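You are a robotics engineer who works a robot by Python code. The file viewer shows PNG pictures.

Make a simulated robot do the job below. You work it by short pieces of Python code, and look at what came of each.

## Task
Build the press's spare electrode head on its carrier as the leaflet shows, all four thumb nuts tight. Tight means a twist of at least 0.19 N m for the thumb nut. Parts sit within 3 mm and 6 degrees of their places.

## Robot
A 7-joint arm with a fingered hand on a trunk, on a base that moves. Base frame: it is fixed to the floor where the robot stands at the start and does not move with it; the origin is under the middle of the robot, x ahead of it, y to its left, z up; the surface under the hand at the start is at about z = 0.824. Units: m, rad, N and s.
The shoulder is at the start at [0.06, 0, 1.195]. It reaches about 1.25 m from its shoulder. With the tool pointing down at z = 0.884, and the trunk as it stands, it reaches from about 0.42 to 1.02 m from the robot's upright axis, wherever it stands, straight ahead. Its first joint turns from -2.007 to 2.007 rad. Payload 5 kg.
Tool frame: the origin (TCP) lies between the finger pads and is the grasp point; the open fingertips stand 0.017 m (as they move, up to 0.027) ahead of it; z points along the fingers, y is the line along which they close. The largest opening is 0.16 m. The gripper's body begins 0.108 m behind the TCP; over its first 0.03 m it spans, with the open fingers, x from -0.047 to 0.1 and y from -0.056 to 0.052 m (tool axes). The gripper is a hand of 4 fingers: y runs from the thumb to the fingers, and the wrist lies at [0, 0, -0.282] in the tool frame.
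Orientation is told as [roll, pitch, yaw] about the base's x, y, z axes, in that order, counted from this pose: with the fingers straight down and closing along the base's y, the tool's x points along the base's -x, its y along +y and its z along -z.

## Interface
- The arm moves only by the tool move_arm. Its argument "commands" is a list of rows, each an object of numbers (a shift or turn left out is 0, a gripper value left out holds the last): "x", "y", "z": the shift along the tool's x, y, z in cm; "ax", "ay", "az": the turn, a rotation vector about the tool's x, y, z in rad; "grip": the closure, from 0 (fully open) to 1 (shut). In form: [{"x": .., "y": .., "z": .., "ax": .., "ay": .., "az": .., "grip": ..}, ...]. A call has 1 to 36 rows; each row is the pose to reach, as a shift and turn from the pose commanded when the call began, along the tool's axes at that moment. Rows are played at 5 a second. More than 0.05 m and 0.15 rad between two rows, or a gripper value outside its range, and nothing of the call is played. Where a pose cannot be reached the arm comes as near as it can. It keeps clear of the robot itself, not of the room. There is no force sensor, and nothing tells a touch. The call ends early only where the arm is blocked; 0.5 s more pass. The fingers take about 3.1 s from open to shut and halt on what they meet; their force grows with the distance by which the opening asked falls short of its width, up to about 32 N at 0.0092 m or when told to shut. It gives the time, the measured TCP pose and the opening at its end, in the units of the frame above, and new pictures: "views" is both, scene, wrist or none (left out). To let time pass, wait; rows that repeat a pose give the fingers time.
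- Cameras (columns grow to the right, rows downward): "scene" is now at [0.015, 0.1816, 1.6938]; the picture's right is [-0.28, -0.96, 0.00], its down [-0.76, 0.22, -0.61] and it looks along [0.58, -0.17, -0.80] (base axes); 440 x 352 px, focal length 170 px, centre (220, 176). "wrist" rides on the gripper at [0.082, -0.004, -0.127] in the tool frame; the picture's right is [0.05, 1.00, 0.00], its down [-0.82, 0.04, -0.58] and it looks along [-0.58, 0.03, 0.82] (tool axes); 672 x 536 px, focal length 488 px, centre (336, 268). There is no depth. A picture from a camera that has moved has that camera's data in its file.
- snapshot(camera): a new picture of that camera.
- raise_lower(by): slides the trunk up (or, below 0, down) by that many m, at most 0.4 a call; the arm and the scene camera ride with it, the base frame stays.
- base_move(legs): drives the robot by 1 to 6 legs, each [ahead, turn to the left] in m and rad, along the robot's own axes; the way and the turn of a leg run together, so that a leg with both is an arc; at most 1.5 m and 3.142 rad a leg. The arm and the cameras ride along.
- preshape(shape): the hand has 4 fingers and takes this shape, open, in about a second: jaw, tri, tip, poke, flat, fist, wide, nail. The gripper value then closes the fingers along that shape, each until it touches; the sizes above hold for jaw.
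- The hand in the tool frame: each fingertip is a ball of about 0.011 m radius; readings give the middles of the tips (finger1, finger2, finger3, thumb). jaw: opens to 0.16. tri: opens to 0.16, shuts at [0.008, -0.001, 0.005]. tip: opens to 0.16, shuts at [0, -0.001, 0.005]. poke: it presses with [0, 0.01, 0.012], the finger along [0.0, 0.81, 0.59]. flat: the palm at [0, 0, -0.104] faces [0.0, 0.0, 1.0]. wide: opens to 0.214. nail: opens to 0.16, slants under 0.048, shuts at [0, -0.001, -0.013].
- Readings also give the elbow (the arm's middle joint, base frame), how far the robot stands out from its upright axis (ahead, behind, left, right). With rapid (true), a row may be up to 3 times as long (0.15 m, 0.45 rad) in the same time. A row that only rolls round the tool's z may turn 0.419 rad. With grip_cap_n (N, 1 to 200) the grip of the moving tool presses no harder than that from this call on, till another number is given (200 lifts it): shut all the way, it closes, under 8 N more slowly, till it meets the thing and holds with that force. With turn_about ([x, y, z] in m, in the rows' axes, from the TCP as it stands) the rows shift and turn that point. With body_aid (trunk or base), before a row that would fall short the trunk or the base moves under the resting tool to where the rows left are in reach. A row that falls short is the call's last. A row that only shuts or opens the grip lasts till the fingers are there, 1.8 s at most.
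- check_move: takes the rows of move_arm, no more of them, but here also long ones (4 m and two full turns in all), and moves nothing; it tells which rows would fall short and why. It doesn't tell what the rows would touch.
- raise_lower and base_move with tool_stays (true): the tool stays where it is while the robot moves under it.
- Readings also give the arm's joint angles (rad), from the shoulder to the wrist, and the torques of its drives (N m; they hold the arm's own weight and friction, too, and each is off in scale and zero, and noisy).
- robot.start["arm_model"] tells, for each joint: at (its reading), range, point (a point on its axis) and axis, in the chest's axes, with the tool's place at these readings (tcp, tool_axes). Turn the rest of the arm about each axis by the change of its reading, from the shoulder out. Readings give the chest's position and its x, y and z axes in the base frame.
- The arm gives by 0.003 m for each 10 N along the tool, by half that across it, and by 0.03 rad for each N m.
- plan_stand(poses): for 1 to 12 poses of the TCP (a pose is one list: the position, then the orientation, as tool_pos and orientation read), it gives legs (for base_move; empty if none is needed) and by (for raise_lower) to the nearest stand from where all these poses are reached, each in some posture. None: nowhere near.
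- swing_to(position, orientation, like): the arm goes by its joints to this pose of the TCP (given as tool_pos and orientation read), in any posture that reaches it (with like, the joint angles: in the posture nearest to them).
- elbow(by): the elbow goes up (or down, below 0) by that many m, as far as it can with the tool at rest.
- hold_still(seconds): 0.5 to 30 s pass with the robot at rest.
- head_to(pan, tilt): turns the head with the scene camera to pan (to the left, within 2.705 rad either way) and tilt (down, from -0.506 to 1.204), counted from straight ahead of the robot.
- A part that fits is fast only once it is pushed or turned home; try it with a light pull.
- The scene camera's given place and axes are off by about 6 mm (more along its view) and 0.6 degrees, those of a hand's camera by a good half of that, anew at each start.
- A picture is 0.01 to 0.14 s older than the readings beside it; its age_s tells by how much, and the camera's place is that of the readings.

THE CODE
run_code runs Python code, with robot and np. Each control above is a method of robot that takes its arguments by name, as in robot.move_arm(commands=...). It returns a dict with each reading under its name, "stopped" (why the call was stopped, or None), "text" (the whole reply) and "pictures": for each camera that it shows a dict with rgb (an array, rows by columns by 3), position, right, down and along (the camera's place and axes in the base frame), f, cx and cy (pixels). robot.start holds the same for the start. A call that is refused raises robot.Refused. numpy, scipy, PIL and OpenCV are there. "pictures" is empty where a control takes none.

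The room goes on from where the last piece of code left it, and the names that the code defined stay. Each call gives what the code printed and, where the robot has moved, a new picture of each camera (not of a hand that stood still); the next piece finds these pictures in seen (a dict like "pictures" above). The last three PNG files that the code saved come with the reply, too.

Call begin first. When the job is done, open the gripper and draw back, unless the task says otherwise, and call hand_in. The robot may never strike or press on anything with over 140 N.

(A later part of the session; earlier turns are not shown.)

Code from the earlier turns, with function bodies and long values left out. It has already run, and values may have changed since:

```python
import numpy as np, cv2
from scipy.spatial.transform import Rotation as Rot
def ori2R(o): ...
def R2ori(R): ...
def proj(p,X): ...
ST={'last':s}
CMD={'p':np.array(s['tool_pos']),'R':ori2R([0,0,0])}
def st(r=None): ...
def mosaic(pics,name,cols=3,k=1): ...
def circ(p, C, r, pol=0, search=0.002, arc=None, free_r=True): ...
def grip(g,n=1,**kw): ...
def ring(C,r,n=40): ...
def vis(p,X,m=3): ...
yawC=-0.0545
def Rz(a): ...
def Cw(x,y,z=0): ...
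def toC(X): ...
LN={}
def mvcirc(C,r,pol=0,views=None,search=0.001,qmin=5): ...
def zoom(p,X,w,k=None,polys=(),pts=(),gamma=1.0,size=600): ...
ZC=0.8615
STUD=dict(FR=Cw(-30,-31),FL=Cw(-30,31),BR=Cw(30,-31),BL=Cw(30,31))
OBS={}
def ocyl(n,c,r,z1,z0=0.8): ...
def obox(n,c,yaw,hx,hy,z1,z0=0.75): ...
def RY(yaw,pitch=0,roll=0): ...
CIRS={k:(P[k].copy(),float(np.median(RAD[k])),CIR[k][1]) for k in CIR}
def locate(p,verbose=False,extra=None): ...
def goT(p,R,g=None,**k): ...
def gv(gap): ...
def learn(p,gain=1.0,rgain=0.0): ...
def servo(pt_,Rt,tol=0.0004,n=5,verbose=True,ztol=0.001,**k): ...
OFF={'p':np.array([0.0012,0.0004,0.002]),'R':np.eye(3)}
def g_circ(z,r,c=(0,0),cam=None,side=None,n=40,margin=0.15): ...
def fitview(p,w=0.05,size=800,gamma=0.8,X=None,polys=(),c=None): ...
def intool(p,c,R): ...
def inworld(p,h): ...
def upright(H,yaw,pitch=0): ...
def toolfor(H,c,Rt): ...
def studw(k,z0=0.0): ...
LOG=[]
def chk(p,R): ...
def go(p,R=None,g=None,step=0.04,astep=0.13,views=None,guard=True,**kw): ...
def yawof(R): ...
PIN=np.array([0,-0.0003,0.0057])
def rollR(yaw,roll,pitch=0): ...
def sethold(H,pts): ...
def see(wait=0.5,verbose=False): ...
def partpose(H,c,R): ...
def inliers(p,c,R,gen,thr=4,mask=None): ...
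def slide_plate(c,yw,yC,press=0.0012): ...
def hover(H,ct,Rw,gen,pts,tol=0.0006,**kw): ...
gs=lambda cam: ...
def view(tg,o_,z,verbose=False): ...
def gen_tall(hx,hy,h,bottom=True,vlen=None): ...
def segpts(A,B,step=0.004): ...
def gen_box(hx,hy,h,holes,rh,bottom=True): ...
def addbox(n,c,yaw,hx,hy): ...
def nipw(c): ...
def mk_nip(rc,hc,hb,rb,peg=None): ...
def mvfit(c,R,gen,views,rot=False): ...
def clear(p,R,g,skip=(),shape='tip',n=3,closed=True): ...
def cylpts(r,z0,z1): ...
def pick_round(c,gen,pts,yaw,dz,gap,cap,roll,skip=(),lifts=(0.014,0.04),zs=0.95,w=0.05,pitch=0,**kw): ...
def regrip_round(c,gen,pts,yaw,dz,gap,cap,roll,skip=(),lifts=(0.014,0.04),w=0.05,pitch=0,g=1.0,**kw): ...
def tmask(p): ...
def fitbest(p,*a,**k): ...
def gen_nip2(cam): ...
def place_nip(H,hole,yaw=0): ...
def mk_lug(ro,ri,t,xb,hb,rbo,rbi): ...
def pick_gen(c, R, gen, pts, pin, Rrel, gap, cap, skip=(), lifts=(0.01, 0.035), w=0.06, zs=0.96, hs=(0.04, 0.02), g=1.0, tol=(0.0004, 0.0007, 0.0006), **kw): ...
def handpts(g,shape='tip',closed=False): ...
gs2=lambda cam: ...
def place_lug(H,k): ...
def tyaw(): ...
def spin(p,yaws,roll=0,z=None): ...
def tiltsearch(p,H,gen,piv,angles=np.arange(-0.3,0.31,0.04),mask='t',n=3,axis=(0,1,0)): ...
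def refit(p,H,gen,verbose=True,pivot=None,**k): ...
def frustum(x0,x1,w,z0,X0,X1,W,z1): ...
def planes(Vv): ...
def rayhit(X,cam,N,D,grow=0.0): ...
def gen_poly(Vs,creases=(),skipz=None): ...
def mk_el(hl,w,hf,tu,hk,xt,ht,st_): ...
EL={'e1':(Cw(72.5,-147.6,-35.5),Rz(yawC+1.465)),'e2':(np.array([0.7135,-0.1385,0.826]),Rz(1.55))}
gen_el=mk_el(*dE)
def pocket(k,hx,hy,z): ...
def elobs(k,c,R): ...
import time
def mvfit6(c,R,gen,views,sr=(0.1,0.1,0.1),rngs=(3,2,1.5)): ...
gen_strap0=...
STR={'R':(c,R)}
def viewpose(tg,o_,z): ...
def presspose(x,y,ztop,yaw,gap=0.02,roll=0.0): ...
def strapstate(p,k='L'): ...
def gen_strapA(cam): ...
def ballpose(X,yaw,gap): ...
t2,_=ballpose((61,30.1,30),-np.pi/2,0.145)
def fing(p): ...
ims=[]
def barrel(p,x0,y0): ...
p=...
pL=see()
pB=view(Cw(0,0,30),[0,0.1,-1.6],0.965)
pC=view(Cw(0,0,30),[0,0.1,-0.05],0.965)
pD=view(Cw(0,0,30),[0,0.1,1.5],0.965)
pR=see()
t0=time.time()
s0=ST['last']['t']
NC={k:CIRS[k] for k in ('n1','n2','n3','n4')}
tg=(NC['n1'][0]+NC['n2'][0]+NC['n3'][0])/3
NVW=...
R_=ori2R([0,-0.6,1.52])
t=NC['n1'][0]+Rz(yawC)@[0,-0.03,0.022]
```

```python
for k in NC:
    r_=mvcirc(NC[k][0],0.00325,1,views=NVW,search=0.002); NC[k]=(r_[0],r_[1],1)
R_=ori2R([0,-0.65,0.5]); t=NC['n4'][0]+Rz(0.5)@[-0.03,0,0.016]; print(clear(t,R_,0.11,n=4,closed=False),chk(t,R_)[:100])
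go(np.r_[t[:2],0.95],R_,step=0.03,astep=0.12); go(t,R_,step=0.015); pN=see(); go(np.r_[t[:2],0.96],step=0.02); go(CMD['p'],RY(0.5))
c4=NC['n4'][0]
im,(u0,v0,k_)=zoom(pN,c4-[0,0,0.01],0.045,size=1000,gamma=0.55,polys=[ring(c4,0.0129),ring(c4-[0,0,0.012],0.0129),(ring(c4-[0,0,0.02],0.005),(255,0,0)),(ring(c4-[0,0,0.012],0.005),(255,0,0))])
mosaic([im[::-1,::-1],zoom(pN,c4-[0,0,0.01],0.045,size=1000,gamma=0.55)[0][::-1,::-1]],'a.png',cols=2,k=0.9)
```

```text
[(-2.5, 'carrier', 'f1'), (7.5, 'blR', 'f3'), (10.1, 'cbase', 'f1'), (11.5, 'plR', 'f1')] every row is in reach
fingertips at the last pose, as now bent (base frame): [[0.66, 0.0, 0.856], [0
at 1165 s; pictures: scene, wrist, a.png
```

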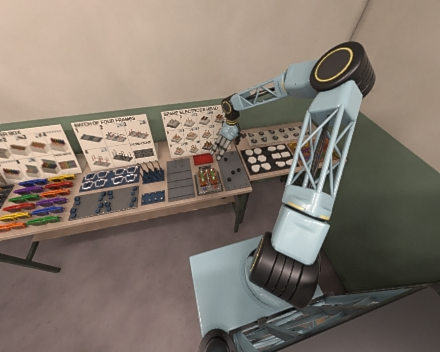

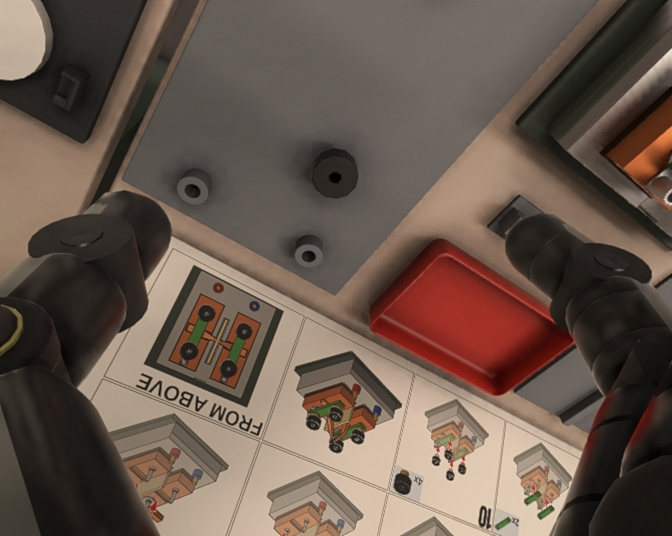

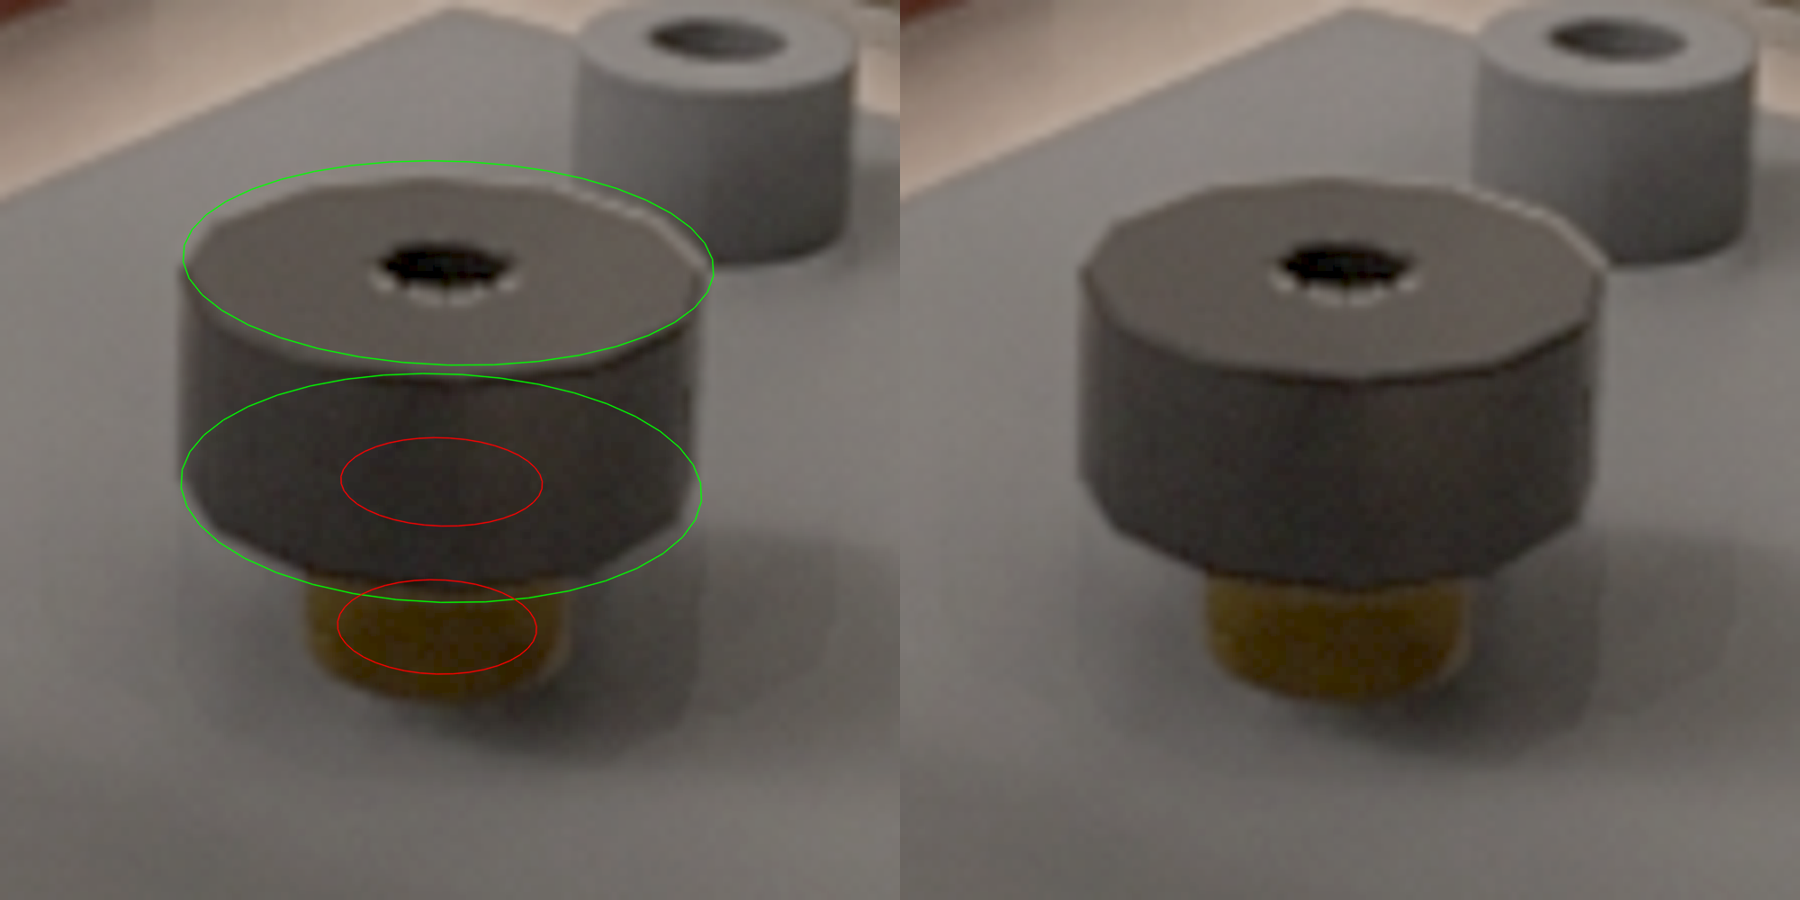

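```python
print(OBS['carrier'][2:],toC(np.r_[OBS['carrier'][1],ZC]))
print('idle tips in C',[toC(pN['pt']+pN['Rt']@q).round(1) for q in pN['tips']],pN['tips'].tolist(),(pN['pt']-pN['cp'])*1000)
q=view(Cw(0,-40,20),[0,0.1,1.0],0.975); locate(q,True)
for k in 'RL':
    c,R=fitbest(q,*STR[k],gen_strapA,mask='t',sp=(0.001,0.001,0.0001),sr=(0.002,0.002,0.02),verbose=True)
print(list(LN.keys()))
```

```text
(-0.0545, 0.074, 0.065, 0.75, 0.8615) [-1.18000000e+01  4.97737744e-15  0.00000000e+00]
idle tips in C [array([ 27.6, -79.6,  -4.8]), array([  88.9, -107.1,   -1.7]), array([ 69.5, -54. ,  30.6]), array([ 159.1, -220.7,    0.7])] [[0.0307, 0.1217, -0.0129], [-0.0005, 0.0655, 0.007], [-0.0298, 0.1206, -0.0114], [-0.0002, -0.068, 0.0041]] [-0.0240361  -1.77821797  3.07298701]
  loc dx [ 0.11 -0.61  0.34  0.76  1.35  0.52] sd [0.08 0.08 0.09] [('cF', 22, 0.04), ('cB1', 9, -0.08), ('cB2', 6, 0.57), ('cL', 8, -0.2), ('mRL', 44, -0.33), ('mRF', 10, 0.07), ('mLF', 27, -0.12), ('mLB', 26, -0.08), ('mLL', 49, 0.05), ('blRB', 5, 0.21), ('blRL', 21, 0.59), ('blLB', 3, -0.76), ('blLL', 19, -0.16), ('n1', [0.04, -0.02]), ('n2', [-0.09, 0.03]), ('n4', [0.04, -0.04])]
  score 0.88 C [ -0.5  -30.86  31.01] axis [0.    0.011] yaw 0.003
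  score 0.76 C [-0.26 31.17 30.89] axis [0.001 0.014] yaw -0.001
['cF', 'cB1', 'cB2', 'cR', 'cL', 'mRL', 'mRF', 'mRB', 'mRR', 'mLR', 'mLF', 'mLB', 'mLL', 'blRF', 'blRB', 'blRR', 'blRL', 'blLF', 'blLB', 'blLR', 'blLL']
at 1167 s; pictures: scene, wrist
```

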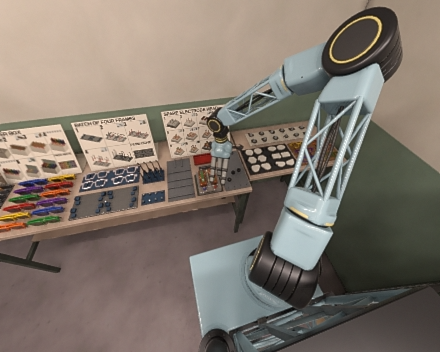

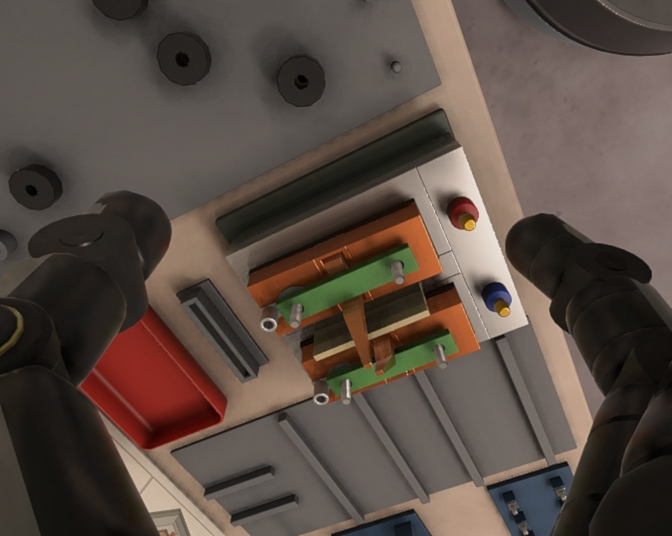

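```python
def mk_nut(rk=0.0128,hk=0.0112,rh=0.0033,rn=0.0067,ht=0.0196,neck=True,hole=True):
    th=np.arange(13)*np.pi/6; Vt=np.stack([rk*np.cos(th),rk*np.sin(th),0*th],1); fr=np.array([0.2,0.4,0.6,0.8])
    def gen(cam):
        G={}; Xt=[];Tt=[];Xb=[];Tb=[];fac=[]
        for i in range(12):
            A,B=Vt[i],Vt[i+1]; m=(A+B)/2; o=m/np.linalg.norm(m); v=cam-m; f=(v@o)/np.linalg.norm(v); fac.append(f); X=A+fr[:,None]*(B-A); T=np.tile((B-A)/np.linalg.norm(B-A),(4,1))
            if f<0.0 or f>0.1: Xt.append(X);Tt.append(T)
            if f>0.1: Xb.append(X-[0,0,hk]);Tb.append(T)
        G['t']=(np.concatenate(Xt),np.concatenate(Tt))
        if Xb: G['b']=(np.concatenate(Xb),np.concatenate(Tb))
        Xs=[Vt[i]-np.outer(np.linspace(0.2,0.8,4),[0,0,hk]) for i in range(12) if (fac[i]>0)!=(fac[i-1]>0)]
        if Xs and np.linalg.norm(cam[:2])>0.4*cam[2]: G['s']=(np.concatenate(Xs),np.tile([0,0,1.],(4*len(Xs),1)))
        if hole: G['h']=g_circ(0,rh,n=16)
        if neck:
            X,T=g_circ(-ht,rn,cam=cam,side='near',n=36); Y=X+(cam-X)*((-hk-X[:,2])/(cam[2]-X[:,2]))[:,None]; k=np.linalg.norm(Y[:,:2],axis=1)>rk+0.0006
            if k.any(): G['n']=(X[k],T[k])
        return G
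    return gen
def nutyaw(p,c,R,gen,mask=None):
    sc=[(inliers(p,c,R@Rz(a),gen,3,mask),a) for a in np.arange(-15,15,3)*np.pi/180]; return R@Rz(max(sc)[1])
gen_nut=mk_nut(); NUT={}
for k in NC:
    vs=[q for q in NVW if vis(q,ring(NC[k][0],0.015,12)).all()]; 
    a=max((sum(inliers(q,NC[k][0],Rz(a),gen_nut,3) for q in vs),a) for a in np.arange(0,30,2)*np.pi/180)[1]
    c,R,e=mvfit(NC[k][0],Rz(a),gen_nut,vs,rot=True); NUT[k]=(c,R,vs); print(k,len(vs),toC(c).round(2),round(np.degrees(yawof(R)),1),round(e,2))
for rk in (0.0125,0.0127,0.0129,0.0131):
    print(rk,[round(np.mean([mvfit(NUT[k][0],NUT[k][1],mk_nut(rk,hk),NUT[k][2],rot=True)[2] for k in NUT]),3) for hk in (0.010,0.0107,0.0114,0.012)])
```

```text
n1 3 [ -23.24 -129.02  -15.17] 20.4 0.19
n2 5 [  26.12 -166.04  -15.11] 24.4 0.24
n3 3 [  36.94 -205.68  -15.19] 26.9 0.2
n4 4 [ 145.89 -147.19  -15.49] 7.4 0.31
0.0125 [np.float64(0.521), np.float64(0.4), np.float64(0.335), np.float64(0.35)]
0.0127 [np.float64(0.347), np.float64(0.267), np.float64(0.244), np.float64(0.291)]
0.0129 [np.float64(0.25), np.float64(0.204), np.float64(0.267), np.float64(0.319)]
0.0131 [np.float64(0.23), np.float64(0.281), np.float64(0.362), np.float64(0.403)]
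at 1167 s; pictures: none, as the robot has not moved
```

```python
gen_nut=mk_nut(0.01285,0.0109,ht=0.0198)
for k in NUT:
    c,R,e=mvfit(NUT[k][0],NUT[k][1],gen_nut,NUT[k][2],rot=True); NUT[k]=(c,R,NUT[k][2]); print(k,toC(c).round(2),round(np.degrees(yawof(R)),1),round(e,2))
obox('strR',Cw(-0.4,-31,0),yawC,0.04,0.0075,ZC+0.031); obox('strL',Cw(-0.3,31,0),yawC,0.04,0.0075,ZC+0.031)
ocyl('lugLb',Cw(46.7,30.8,0),0.0047,ZC+0.0364)
def nutpose(k,ztop,yaw,dz=4.0,roll=0.0):
    R=rollR(yawC+yaw,roll); return STUD[k]+[0,0,(ztop-dz)/1e3]-R@[0,0,0.005],R
def sweep(k,ztop,dz=4.0,roll=0.0,gap=0.031,others=()):
    for o in others: ocyl('nut'+o,STUD[o],0.013,ZC+0.051)
    out=[]
    for d in range(-225,106,10):
        t,R=nutpose(k,ztop,np.radians(d),dz,roll); a=clear(t,R,gap,skip=('stud'+k,'nut'+k),n=1,closed=False)[0]; b=clear(t,R,0.022,skip=('stud'+k,'nut'+k),n=1,closed=True)[0]; out.append((d,min(a,b)))
    for o in others: OBS.pop('nut'+o)
    return out
print('      ',' '.join('%4d'%d for d in range(-225,106,10)))
for k in ('FR','BR','FL','BL'):
    for zt in (64,58,54,51):
        o=sweep(k,zt,others=[x for x in STUD if x!=k]); print(k,zt,' ',' '.join('%4d'%round(x[1][0]) for x in o))
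```

```text
n1 [ -23.23 -129.02  -15.23] 20.5 0.18
n2 [  26.13 -166.04  -15.22] 24.7 0.21
n3 [  36.96 -205.7   -15.31] 26.7 0.16
n4 [ 145.9  -147.19  -15.56] 7.0 0.29
       -225 -215 -205 -195 -185 -175 -165 -155 -145 -135 -125 -115 -105  -95  -85  -75  -65  -55  -45  -35  -25  -15   -5    5   15   25   35   45   55   65   75   85   95  105
FR 64     -6   -3    0    5   10   10   10   11   13   16   17   14   10    7    4    0   -3   -7   -7   -4   -2    2   10   10   10   12   14   16   16   12    9    6    2   -2
FR 58     -8   -6   -2    4    4    4    4    6    8   11   12   10    6    4    0   -4   -8  -10  -11   -8   -8   -1    4    4    5    6    9   12   12   10    7    3   -1   -5
FR 54    -10   -7   -3    0    0    0    0    2    5    9    8    7    4    2   -1   -6  -10  -12  -13  -10  -11   -2    0    0    1    3    6    9    8    7    5    2   -3   -8
FR 51    -11   -8   -4   -3   -3   -3   -3    0    3    6    5    4    2   -1   -2   -7  -10  -13  -13  -12  -11   -2   -2   -2   -2    0    4    6    5    4    4    1   -4   -9
BR 64     15   13   11   10   10   10    4   -1   -5   -9   -9   -5   -2    2    6    9   12   13   14   13   11   10   10   10    2   -2   -5   -9   -7   -4   -1    3    7   10
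BR 58     10    8    6    4    4    4    4   -2   -7  -11  -11   -9   -5   -1    3    6    6    8    9    8    6    5    4    4   -1   -8   -8  -12  -10   -8   -4    0    4    6
BR 54      7    5    2    0    0    0    0   -3   -8  -12  -12  -10   -8   -3    1    2    3    4    6    6    2    1    0    0   -2  -11   -8  -14  -12  -10   -6   -2    2    2
BR 51      5    3    0   -3   -3   -3   -3   -3   -9  -14  -13  -13   -9   -4   -2   -1    0    2    4    4    0   -2   -2   -2   -2  -11  -10  -14  -13  -10   -7   -2   -1    0
FL 64     16   14   12   10   10   10    2   -2   -5   -9   -7   -4   -1    3    7   10   13   16   16   13   11   10   10   10    5    0   -5   -9   -9   -6   -2    2    6    9
FL 58     12    9    6    5    4    4   -1   -8   -7  -12  -10   -8   -4    0    3    6   10   12   11    8    6    4    4    4    4   -2   -7  -11  -11  -10   -5   -1    2    6
FL 54      9    6    3    1    0    0   -2  -11   -9  -14  -12  -10   -6   -2    2    4    7    8    9    5    2    0    0    0    0   -2   -8  -12  -12  -11   -8   -4    1    5
FL 51      7    4    0   -2   -2   -2   -2  -11  -10  -14  -14  -11   -7   -3   -1    2    4    5    6    3    0   -3   -3   -3   -3   -3   -9  -14  -14  -12   -9   -4    0    4
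BL 64     -6   -5   -2    2   10   10   10   11   13   14   13   12    9    6    2   -2   -5   -7   -6   -4    0    4   10   10   10   11   13   15   13   12   10    7    3    0
BL 58    -10   -9   -8   -1    4    4    5    6    8    9    7    6    6    3   -1   -5   -9  -10   -8   -6   -2    3    4    4    4    6    8    9    8    7    6    4    0   -4
BL 54    -12  -11  -11   -2    0    0    1    2    6    5    4    2    2    1   -4   -8  -11  -12  -10   -8   -3    0    0    0    0    2    5    6    4    3    2    2   -2   -6
BL 51    -12  -12  -11   -2   -2   -2   -2    0    4    3    1    0   -1   -1   -4   -9  -12  -13  -11   -9   -4   -3   -3   -3   -3    0    3    4    2    0    0   -1   -2   -7
at 1167 s; pictures: none, as the robot has not moved
```

```python
NUTPTS=np.r_[ring([0,0,0],0.0133,13),ring([0,0,-0.0112],0.0133,13),ring([0,0,-0.02],0.007,9)]
for k in NUT: CIRS[k]=(NC[k][0],NC[k][1],1); ocyl(k,NUT[k][0],0.013,0.8465)
def nutopts(k,gap=0.04):
    c,R=NUT[k][:2]; out=[]
    for j in range(-9,4):
        y=yawof(R)+np.radians(15+30*j)
        if not -3.9<y<1.65: continue
        Rg=rollR(y,-0.06); gp=c+[0,0,-0.005]-Rg@PIN; out.append((int(round(np.degrees(y))),j,clear(gp,Rg,gap,skip=(k,'table'),n=1)[0]))
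    return out
for k in NUT: print(k,nutopts(k))
```

```text
n1 [(-205, -8, (5.2, 'carrier', 'thumb')), (-175, -7, (-3.7, 'n3', 'f1c')), (-145, -6, (1.7, 'n2', 'finger')), (-115, -5, (-2.0, 'n3', 'f3c')), (-85, -4, (4.3, 'pegsl2', 'thumb')), (-55, -3, (-25.3, 'carrier', 'f1c')), (-25, -2, (-30.0, 'plR', 'f1c')), (5, -1, (-31.0, 'plR', 'f3c')), (35, 0, (-25.3, 'carrier', 'f3c')), (65, 1, (0.8, 'n2', 'thumb'))]
n2 [(-200, -8, (-13.8, 'lenses', 'f1c')), (-170, -7, (-13.8, 'lenses', 'f3c')), (-140, -6, (-7.7, 'lenses', 'f3c')), (-110, -5, (2.5, 'n1', 'thumb')), (-80, -4, (4.8, 'n4', 'f3c')), (-50, -3, (6.8, 'cbase', 'f1c')), (-20, -2, (-22.0, 'blR', 'f1')), (10, -1, (-22.1, 'blR', 'f3')), (40, 0, (-12.6, 'carrier', 'f3c')), (70, 1, (3.8, 'pegsl1', 'f3c'))]
n3 [(-198, -8, (-13.9, 'lenses', 'f1c')), (-168, -7, (-18.1, 'n2', 'thumb')), (-138, -6, (-13.9, 'lenses', 'f3c')), (-108, -5, (-11.0, 'lenses', 'f3c')), (-78, -4, (0.6, 'n4', 'f1c')), (-48, -3, (-0.4, 'n4', 'f3c')), (-18, -2, (-3.4, 'n2', 'finger')), (12, -1, (-13.6, 'n2', 'finger')), (42, 0, (-5.7, 'n1', 'f3c')), (72, 1, (5.1, 'pegsl4', 'f1c'))]
n4 [(-218, -8, (-2.1, 'lenses', 'f1c')), (-188, -7, (-3.1, 'lenses', 'f1c')), (-158, -6, (-3.1, 'lenses', 'f3c')), (-128, -5, (-1.0, 'leaflet', 'f1')), (-98, -4, (-6.9, 'leaflet', 'f1')), (-68, -3, (-6.1, 'leaflet', 'f3')), (-38, -2, (-10.1, 'tray', 'f1c')), (-8, -1, (-10.1, 'tray', 'f3c')), (22, 0, (-5.3, 'carrier', 'f1')), (52, 1, (-6.9, 'carrier', 'f3')), (82, 2, (-1.8, 'n2', 'f1c'))]
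at 1167 s; pictures: none, as the robot has not moved
```

```python
def picknut(k,j,gap=0.037,cap=8):
    c,R=NUT[k][:2]; y=yawof(R)+np.radians(15+30*j); Rr=Rz(-yawof(R))@rollR(y,-0.06)
    gp=c+[0,0,-0.005]-rollR(y,-0.06)@PIN; cl=clear(gp,rollR(y,-0.06),gap,skip=(k,'table'),n=1)[0]; assert cl[0]>1.5,cl
    if CMD['p'][2]<0.975: go(np.r_[CMD['p'][:2],0.975],step=0.02)
    y0=R2ori(CMD['R'])[2]; q7=ST['last']['joint angles'][6]
    if y0-(-1.15-q7)>np.pi: y0-=2*np.pi
    if abs(y-y0)>2.5: go(CMD['p'],RY((y+y0)/2))
    return pick_gen(c,R,gen_nut,NUTPTS,np.array([0,0,-0.005]),Rr,gap,cap,skip=(k,),lifts=(0.008,0.03),w=0.06,zs=0.975,tol=(0.0005,0.0008,0.0008),mask='t',thr=3)
H,gp,Rg,ims=picknut('n1',-4); mosaic(ims,'a.png',cols=2); st()
```

```text
[(2.5, 'table', 'thumb'), (4.7, 'cbase', 'f1c'), (4.8, 'pegsl2', 'thumb'), (9.0, 'carrier', 'f1c')]
  pre [ 1.68  1.01 -0.12] 0.74
  pre [0.4  0.65 0.03] 0.76
0.0207 [[0.0309, 0.0974, 0.0047], [0.0004, 0.0196, 0.0065], [-0.0305, 0.0989, 0.0033], [0.0, -0.0239, 0.0041]]
  score 0.85 C [ -23.69 -130.43  -16.28] axis [-0.002  0.006] yaw 0.379
  score 0.88 C [ -23.71 -130.44   -8.61] axis [-0.006  0.005] yaw 0.381
[-1.04614081 -0.3149155   1.36724779] [ 0.00139506  0.05313377 -0.99858643] 0.0207
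  score 0.82 C [ -23.9  -129.95   14.52] axis [-0.006  0.001] yaw 0.382
[-0.80420554 -0.33827919  1.01759845] [-0.00234632  0.05193969 -0.99864747] 0.0207
t 1183.1 pos [0.605, -0.0513, 0.8766] ori [0.058, -0.002, -1.474] gap 0.0207 q [0.354, 0.651, 0.302, 2.155, -0.538, 0.346, 0.293] cmd [ 0.6039 -0.0503  0.8744]
at 1183 s; pictures: scene, wrist, a.png
```

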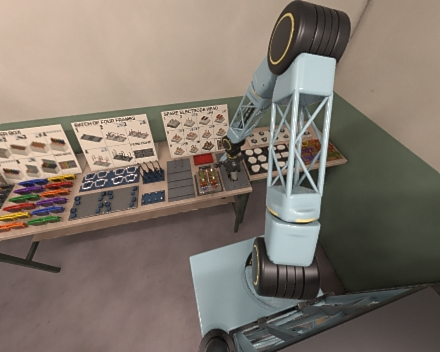

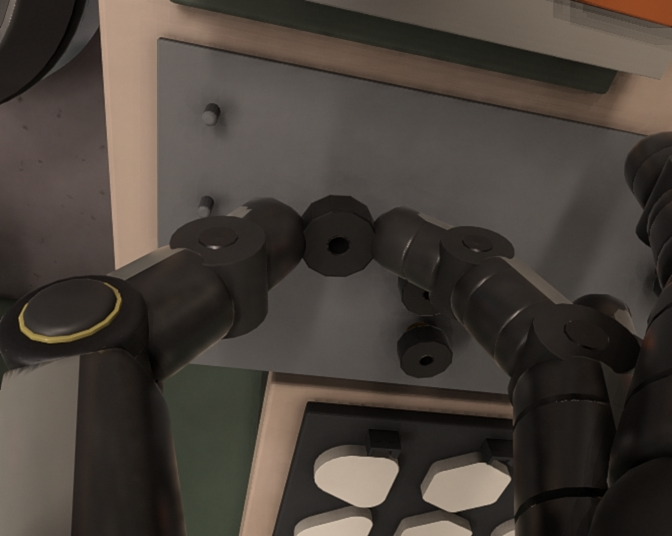

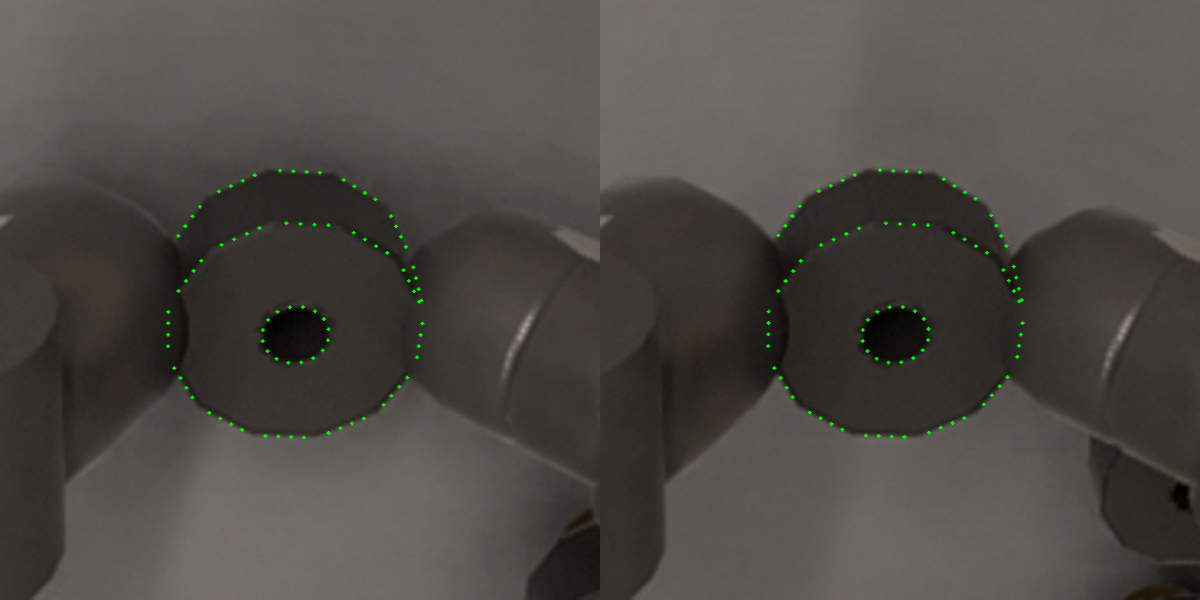

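```python
for rk in (0.01285,0.01275,0.01265):
    g_=mk_nut(rk,0.0109,ht=0.0198)
    print(rk,[(toC(fitbest(q,*NUT['n1'][:2],g_,mask='t',thr=3,sp=(0.002,)*3,sr=(0.002,0.002,0.05))[0]).round(2).tolist(),round(q['score'],2)) for q in LOG[-6:-2]])
```

```text
0.01285 [([-23.26, -129.08, -15.67], 0.79), ([-23.19, -129.15, -15.72], 0.76), ([-23.21, -129.11, -15.72], 0.78), ([-23.65, -130.53, -16.4], 0.86)]
0.01275 [([-23.44, -128.46, -14.51], 0.78), ([-23.36, -128.61, -14.85], 0.74), ([-23.38, -128.6, -14.85], 0.76), ([-23.8, -130.05, -15.6], 0.84)]
0.01265 [([-23.62, -127.92, -13.49], 0.76), ([-23.53, -128.08, -13.98], 0.72), ([-23.56, -128.08, -14.0], 0.74), ([-23.96, -129.57, -14.81], 0.81)]
at 1183 s; pictures: none, as the robot has not moved
```

```python
gen_nut=mk_nut(0.0128,0.0109,ht=0.0198)
KNUT=dict(mask='t',thr=3,sp=(0.0005,)*3,sr=(0.03,0.03,0.05))
H,c,R=refit(ST['pic'],H,gen_nut,**KNUT); print(H[0]*1000,H[1][:,2])
def nuthover(k,H,yaw):
    go(np.r_[CMD['p'][:2],0.98],step=0.02)
    Rp=upright(H,yawC+np.radians(yaw)); Rw=Rp@H[1]; ct=STUD[k]+[0,0,0.046+0.0198+0.003]
    tp,Rp=partpose(H,ct,Rw); cl=clear(tp-[0,0,0.006],Rp,0.021,skip=('stud'+k,),n=2); print(cl); assert cl[0][0]>1.5
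    y0=R2ori(CMD['R'])[2]; q7=ST['last']['joint angles'][6]
    if y0-(-1.15-q7)>np.pi: y0-=2*np.pi
    y=yawC+np.radians(yaw)
    if abs(y-y0)>2.5: go(np.r_[(CMD['p'][:2]+tp[:2])/2,0.98],rollR((y+y0)/2,-0.06),step=0.025,astep=0.12)
    goT(np.r_[tp[:2],0.98],Rp,step=0.025,astep=0.12)
    H,p=hover(H,ct,Rw,gen_nut,NUTPTS,**KNUT); return H,p,Rw
H,p,Rw=nuthover('FR',H,80); print(H[0]*1000,H[1][:,2])
mosaic([fitview(p,0.07,1000,polys=studw('FR',0.031),gamma=0.6)],'a.png',cols=1)
```

```text
score 0.82 C [ -23.97 -129.74   14.86] axis [-0.007  0.002] yaw 0.383
[-0.58657994 -0.35680093  0.68132909] [-9.08924771e-04  5.10593179e-02 -9.98695209e-01]
[(6.9, 'elR0', 'thumb'), (8.4, 'elR1', 'thumb')]
  score 0.81 C [-28.01 -32.07  73.85] axis [-0.001  0.035] yaw 3.182
 servo 0 [-0.33 -0.14 -0.23] [-3.3  3.5  0.8] sd [0.07 0.09 0.08]
  score 0.81 C [-30.34 -31.22  68.71] axis [-0.     0.006] yaw -3.083
[-0.5174678  -0.30226101  0.21538202] [-0.03391655  0.06484081 -0.99731907]
at 1194 s; pictures: scene, wrist, a.png
```

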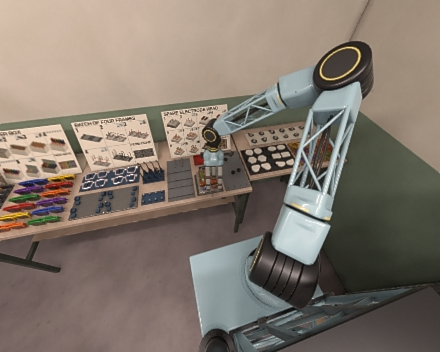

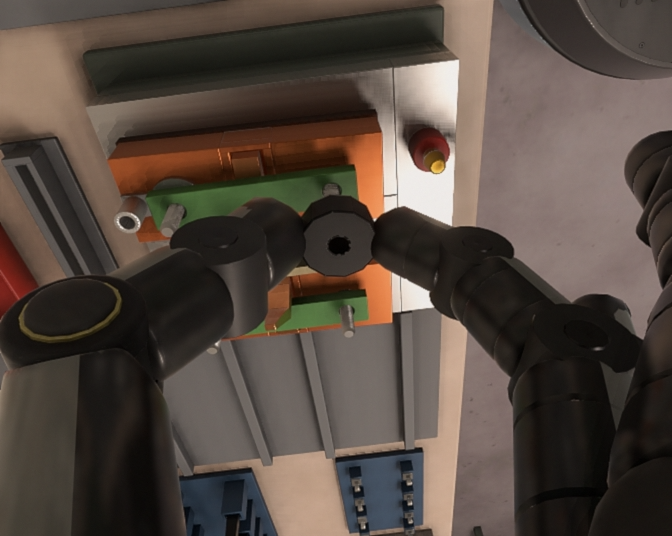

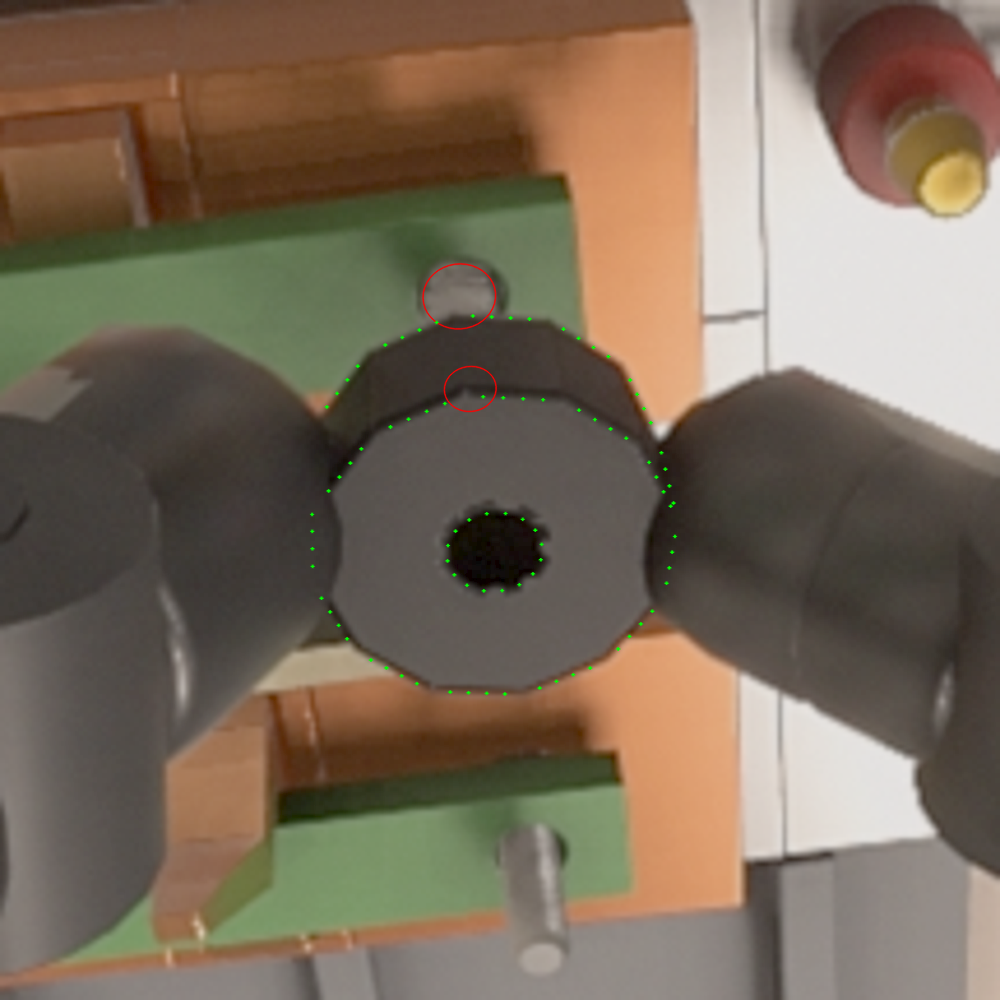

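```python
Hp=intool(LOG[-4],*LOG[-4]['fit'][:2]); print(Hp[0]*1000,Hp[1][:,2])
def settilt(H,ax):
    a=H[1][:,2]; ax=np.array(ax,float); ax/=np.linalg.norm(ax); v=np.cross(a,ax); return (H[0],Rot.from_rotvec(v).as_matrix()@H[1])
Hn=settilt((np.array([-0.00055,-0.00033,0.0005]),H[1]),[-0.003,0.057,-1]); sethold(Hn,NUTPTS)
KN2=dict(mask='t',thr=3,sp=(0.0005,)*3,sr=(0.004,0.004,0.05))
def holepx(p,H):
    c,r,q=circ(p,inworld(p,H)[0],0.0033,1,search=0.003); return proj(p,c).round(2)
Rp=upright(Hn,yawC+np.radians(80)); ct=STUD['FR']+[0,0,0.046+0.0198]
tp=toolfor(Hn,ct,Rp); p=servo(tp+[0,0,0.0015],Rp,tol=0.0004,step=0.002,n=6)
b=CMD['p'].copy(); ims=[]; h0=holepx(p,Hn)
for d in (0,0.002,0.0035,0.005):
    if d: go(b-[0,0,d],step=0.001); p=see()
    c,R=inworld(p,Hn); h,c2,R2=refit(p,Hn,gen_nut,verbose=False,**KNUT)
    print(d,'neck bottom',toC(c-R[:,2]*0.0198).round(2),'fit top',toC(c2).round(2),R2[:2,2].round(3),'hole px',(holepx(p,Hn)-h0).round(2),'tool-cmd',((p['pt']-p['cp']-OFF['p'])*1000).round(2),p['rd']['joint torques'][1])
    ims.append(fitview(p,0.06,480,gamma=0.6))
    if np.abs(holepx(p,Hn)-h0).max()>2.5: break
mosaic(ims,'a.png',cols=4)
```

```text
[-1.04614081 -0.3149155   1.36724779] [ 0.00139506  0.05313377 -0.99858643]
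 servo 0 [ 0.11  0.24 -0.17] [ 4.  -0.4  5. ] sd [0.07 0.08 0.08]
0 neck bottom [-29.91 -30.67  47.33] fit top [-29.94 -30.73  67.32] [-0.001  0.025] hole px [0. 0.] tool-cmd [ 0.11  0.24 -0.17] -35.08
0.002 neck bottom [-29.85 -30.57  44.69] fit top [-29.9  -30.54  64.56] [-0.     0.024] hole px [ 0.02 -0.01] tool-cmd [ 0.16  0.34 -0.81] -35.83
0.0035 neck bottom [-29.78 -30.61  43.01] fit top [-29.82 -30.56  62.85] [0.    0.022] hole px [ 0.06 -0.05] tool-cmd [ 0.24  0.29 -0.99] -36.15
0.005 neck bottom [-29.7  -30.65  41.83] fit top [-29.78 -30.54  61.58] [0.   0.02] hole px [ 0.06 -0.01] tool-cmd [ 0.29  0.24 -0.68] -36.07
at 1198 s; pictures: scene, wrist, a.png
```

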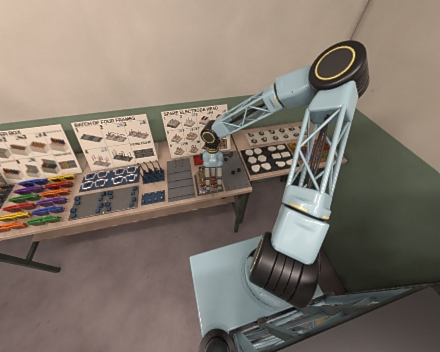

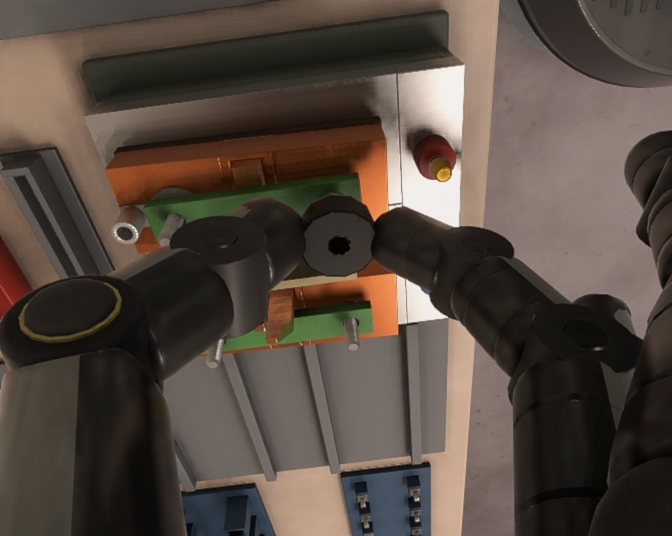

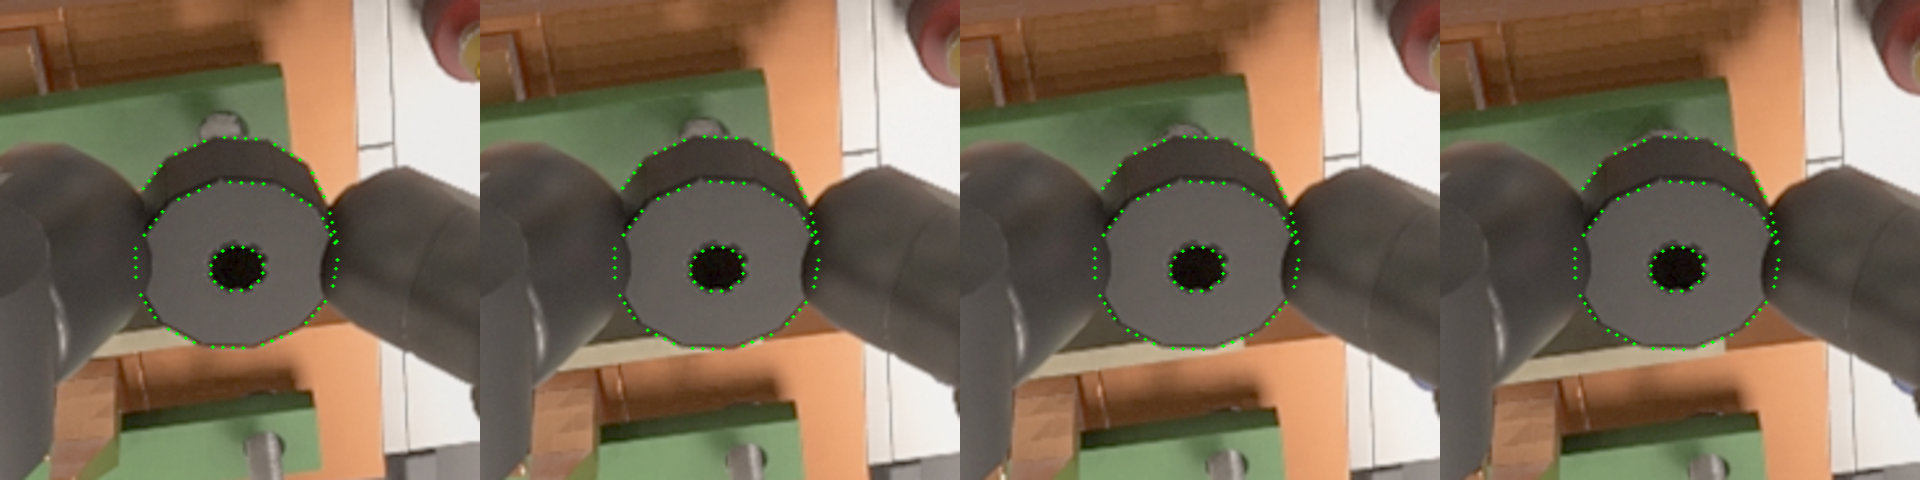

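```python
ims=[]
for d in (0.0065,0.008,0.0095,0.011,0.0125):
    go(b-[0,0,d],step=0.001); p=see()
    c,R=inworld(p,Hn); h,c2,R2=refit(p,Hn,gen_nut,verbose=False,**KNUT); e=((p['pt']-p['cp']-OFF['p'])*1000)
    print(d,'neck bottom',toC(c-R[:,2]*0.0198).round(2),'fit top',toC(c2).round(2),R2[:2,2].round(3),'hole px',(holepx(p,Hn)-h0).round(2),'tool-cmd',e.round(2),p['rd']['joint torques'][1])
    ims.append(fitview(p,0.06,380,gamma=0.6))
    if np.abs(holepx(p,Hn)-h0).max()>1.0 or e[2]>1.0: break
mosaic(ims,'a.png',cols=5)
```

```text
0.0065 neck bottom [-29.59 -30.76  40.21] fit top [-29.66 -30.64  59.98] [-0.     0.018] hole px [0.02 0.  ] tool-cmd [ 0.41  0.13 -0.79] -36.24
0.008 neck bottom [-30.43 -30.58  39.09] fit top [-30.48 -30.49  58.95] [-0.001  0.019] hole px [-0.05 -0.04] tool-cmd [-0.42  0.37 -0.41] -35.44
0.0095 neck bottom [-30.26 -30.66  37.25] fit top [-30.18 -30.77  56.87] [-0.007  0.065] hole px [-0.17 -0.04] tool-cmd [-0.28  0.27 -0.76] -36.33
0.011 neck bottom [-29.95 -30.86  35.54] fit top [-29.69 -31.09  55.1 ] [-0.004  0.055] hole px [-0.21 -0.69] tool-cmd [ 0.06  0.05 -0.96] -35.89
0.0125 neck bottom [-29.85 -30.93  35.02] fit top [-29.69 -31.01  54.86] [-0.001  0.052] hole px [0.19 0.32] tool-cmd [ 0.15 -0.02  0.02] -35.19
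at 1204 s; pictures: scene, wrist, a.png
```

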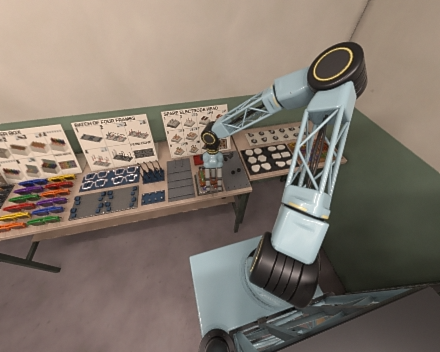

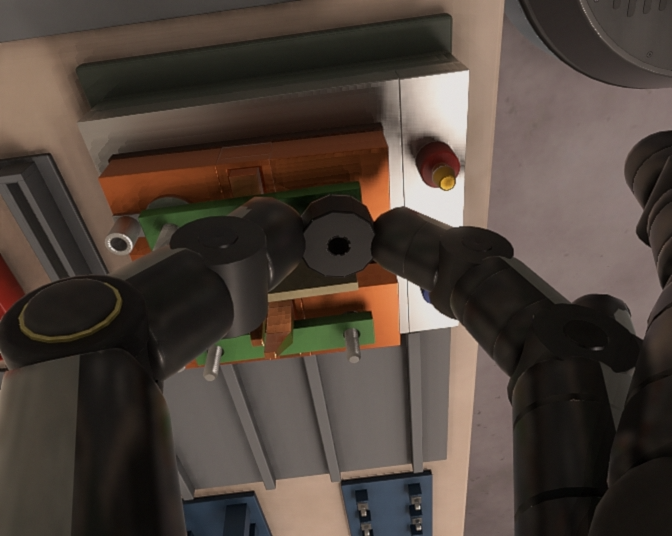

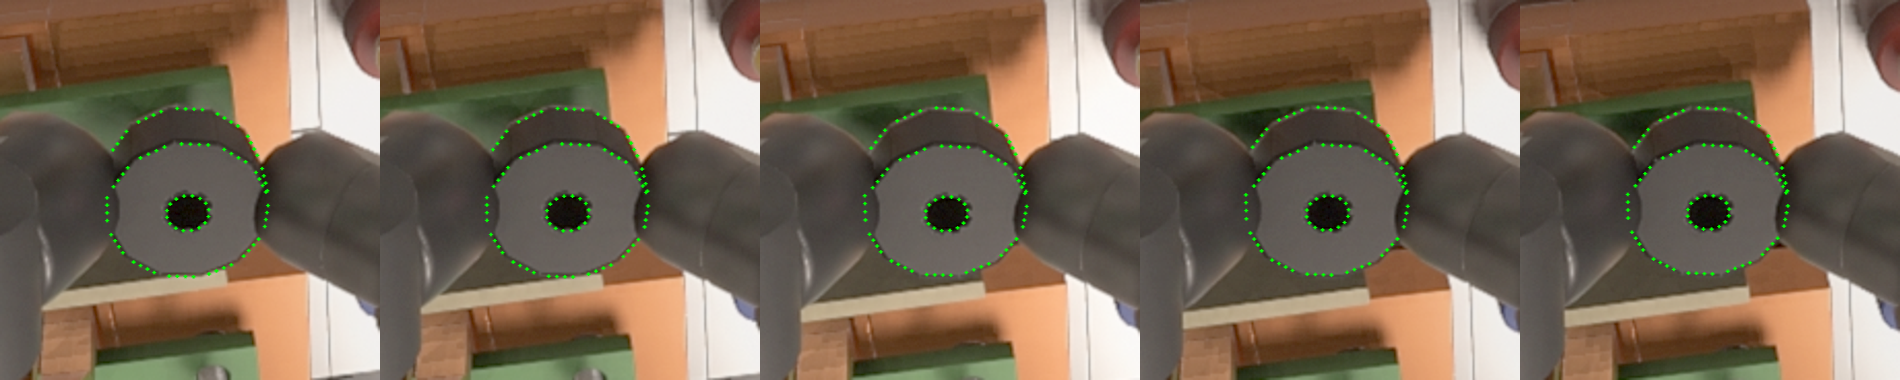

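```python
grip(gv(0.031),3); sethold(None,None); p=see(); print(p['gap'],p['tips'].tolist())
def nutfit(p,k,z0,yaw0=None,verbose=True):
    # nut coaxial with stud k: search height and phase
    if 'tm' not in p: p['tm']=tmask(p)
    best=[]
    for z in z0:
        for a in (np.arange(0,30,3)*np.pi/180 if yaw0 is None else [yaw0]):
            best.append((inliers(p,STUD[k]+[0,0,z/1e3],Rz(a),gen_nut,3,p['tm']),z,a))
    best.sort(reverse=True); out=[]
    for s,z,a in best[:3]:
        c,R=fitbest(p,STUD[k]+[0,0,z/1e3],Rz(a),gen_nut,sets=((2,1.5),),mask='t',thr=3,sp=(0.00012,0.00012,0.002),sr=(0.005,0.005,0.1)); out.append((p['score'],c,R))
    s,c,R=max(out,key=lambda o:o[0]); p['fit']=(c,R,gen_nut); p['score']=s; ph=np.degrees(yawof(R)-yawC)%30
    if verbose: print('  nut',k,'top',toC(c).round(2),'phase',round(ph,1),'score',round(s,2))
    return toC(c)[2],ph,s
nutfit(p,'FR',np.arange(49,58,0.7)); ims=[fitview(p,0.06,640,gamma=0.6)]
go(CMD['p']+[0,0,0.02],step=0.005); p=see(); nutfit(p,'FR',np.arange(49,58,0.7)); ims.append(fitview(p,0.06,640,gamma=0.6))
mosaic(ims,'a.png',cols=2)
```

```text
0.031 [[0.0301, 0.1213, -0.0121], [-0.0005, 0.0264, 0.0066], [-0.0304, 0.1245, -0.0154], [0.0005, -0.0284, 0.0039]]
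  nut FR top [-29.91 -30.97  55.13] phase 8.3 score 0.43
  nut FR top [-29.92 -30.95  54.06] phase 29.5 score 0.46
at 1208 s; pictures: scene, wrist, a.png
```

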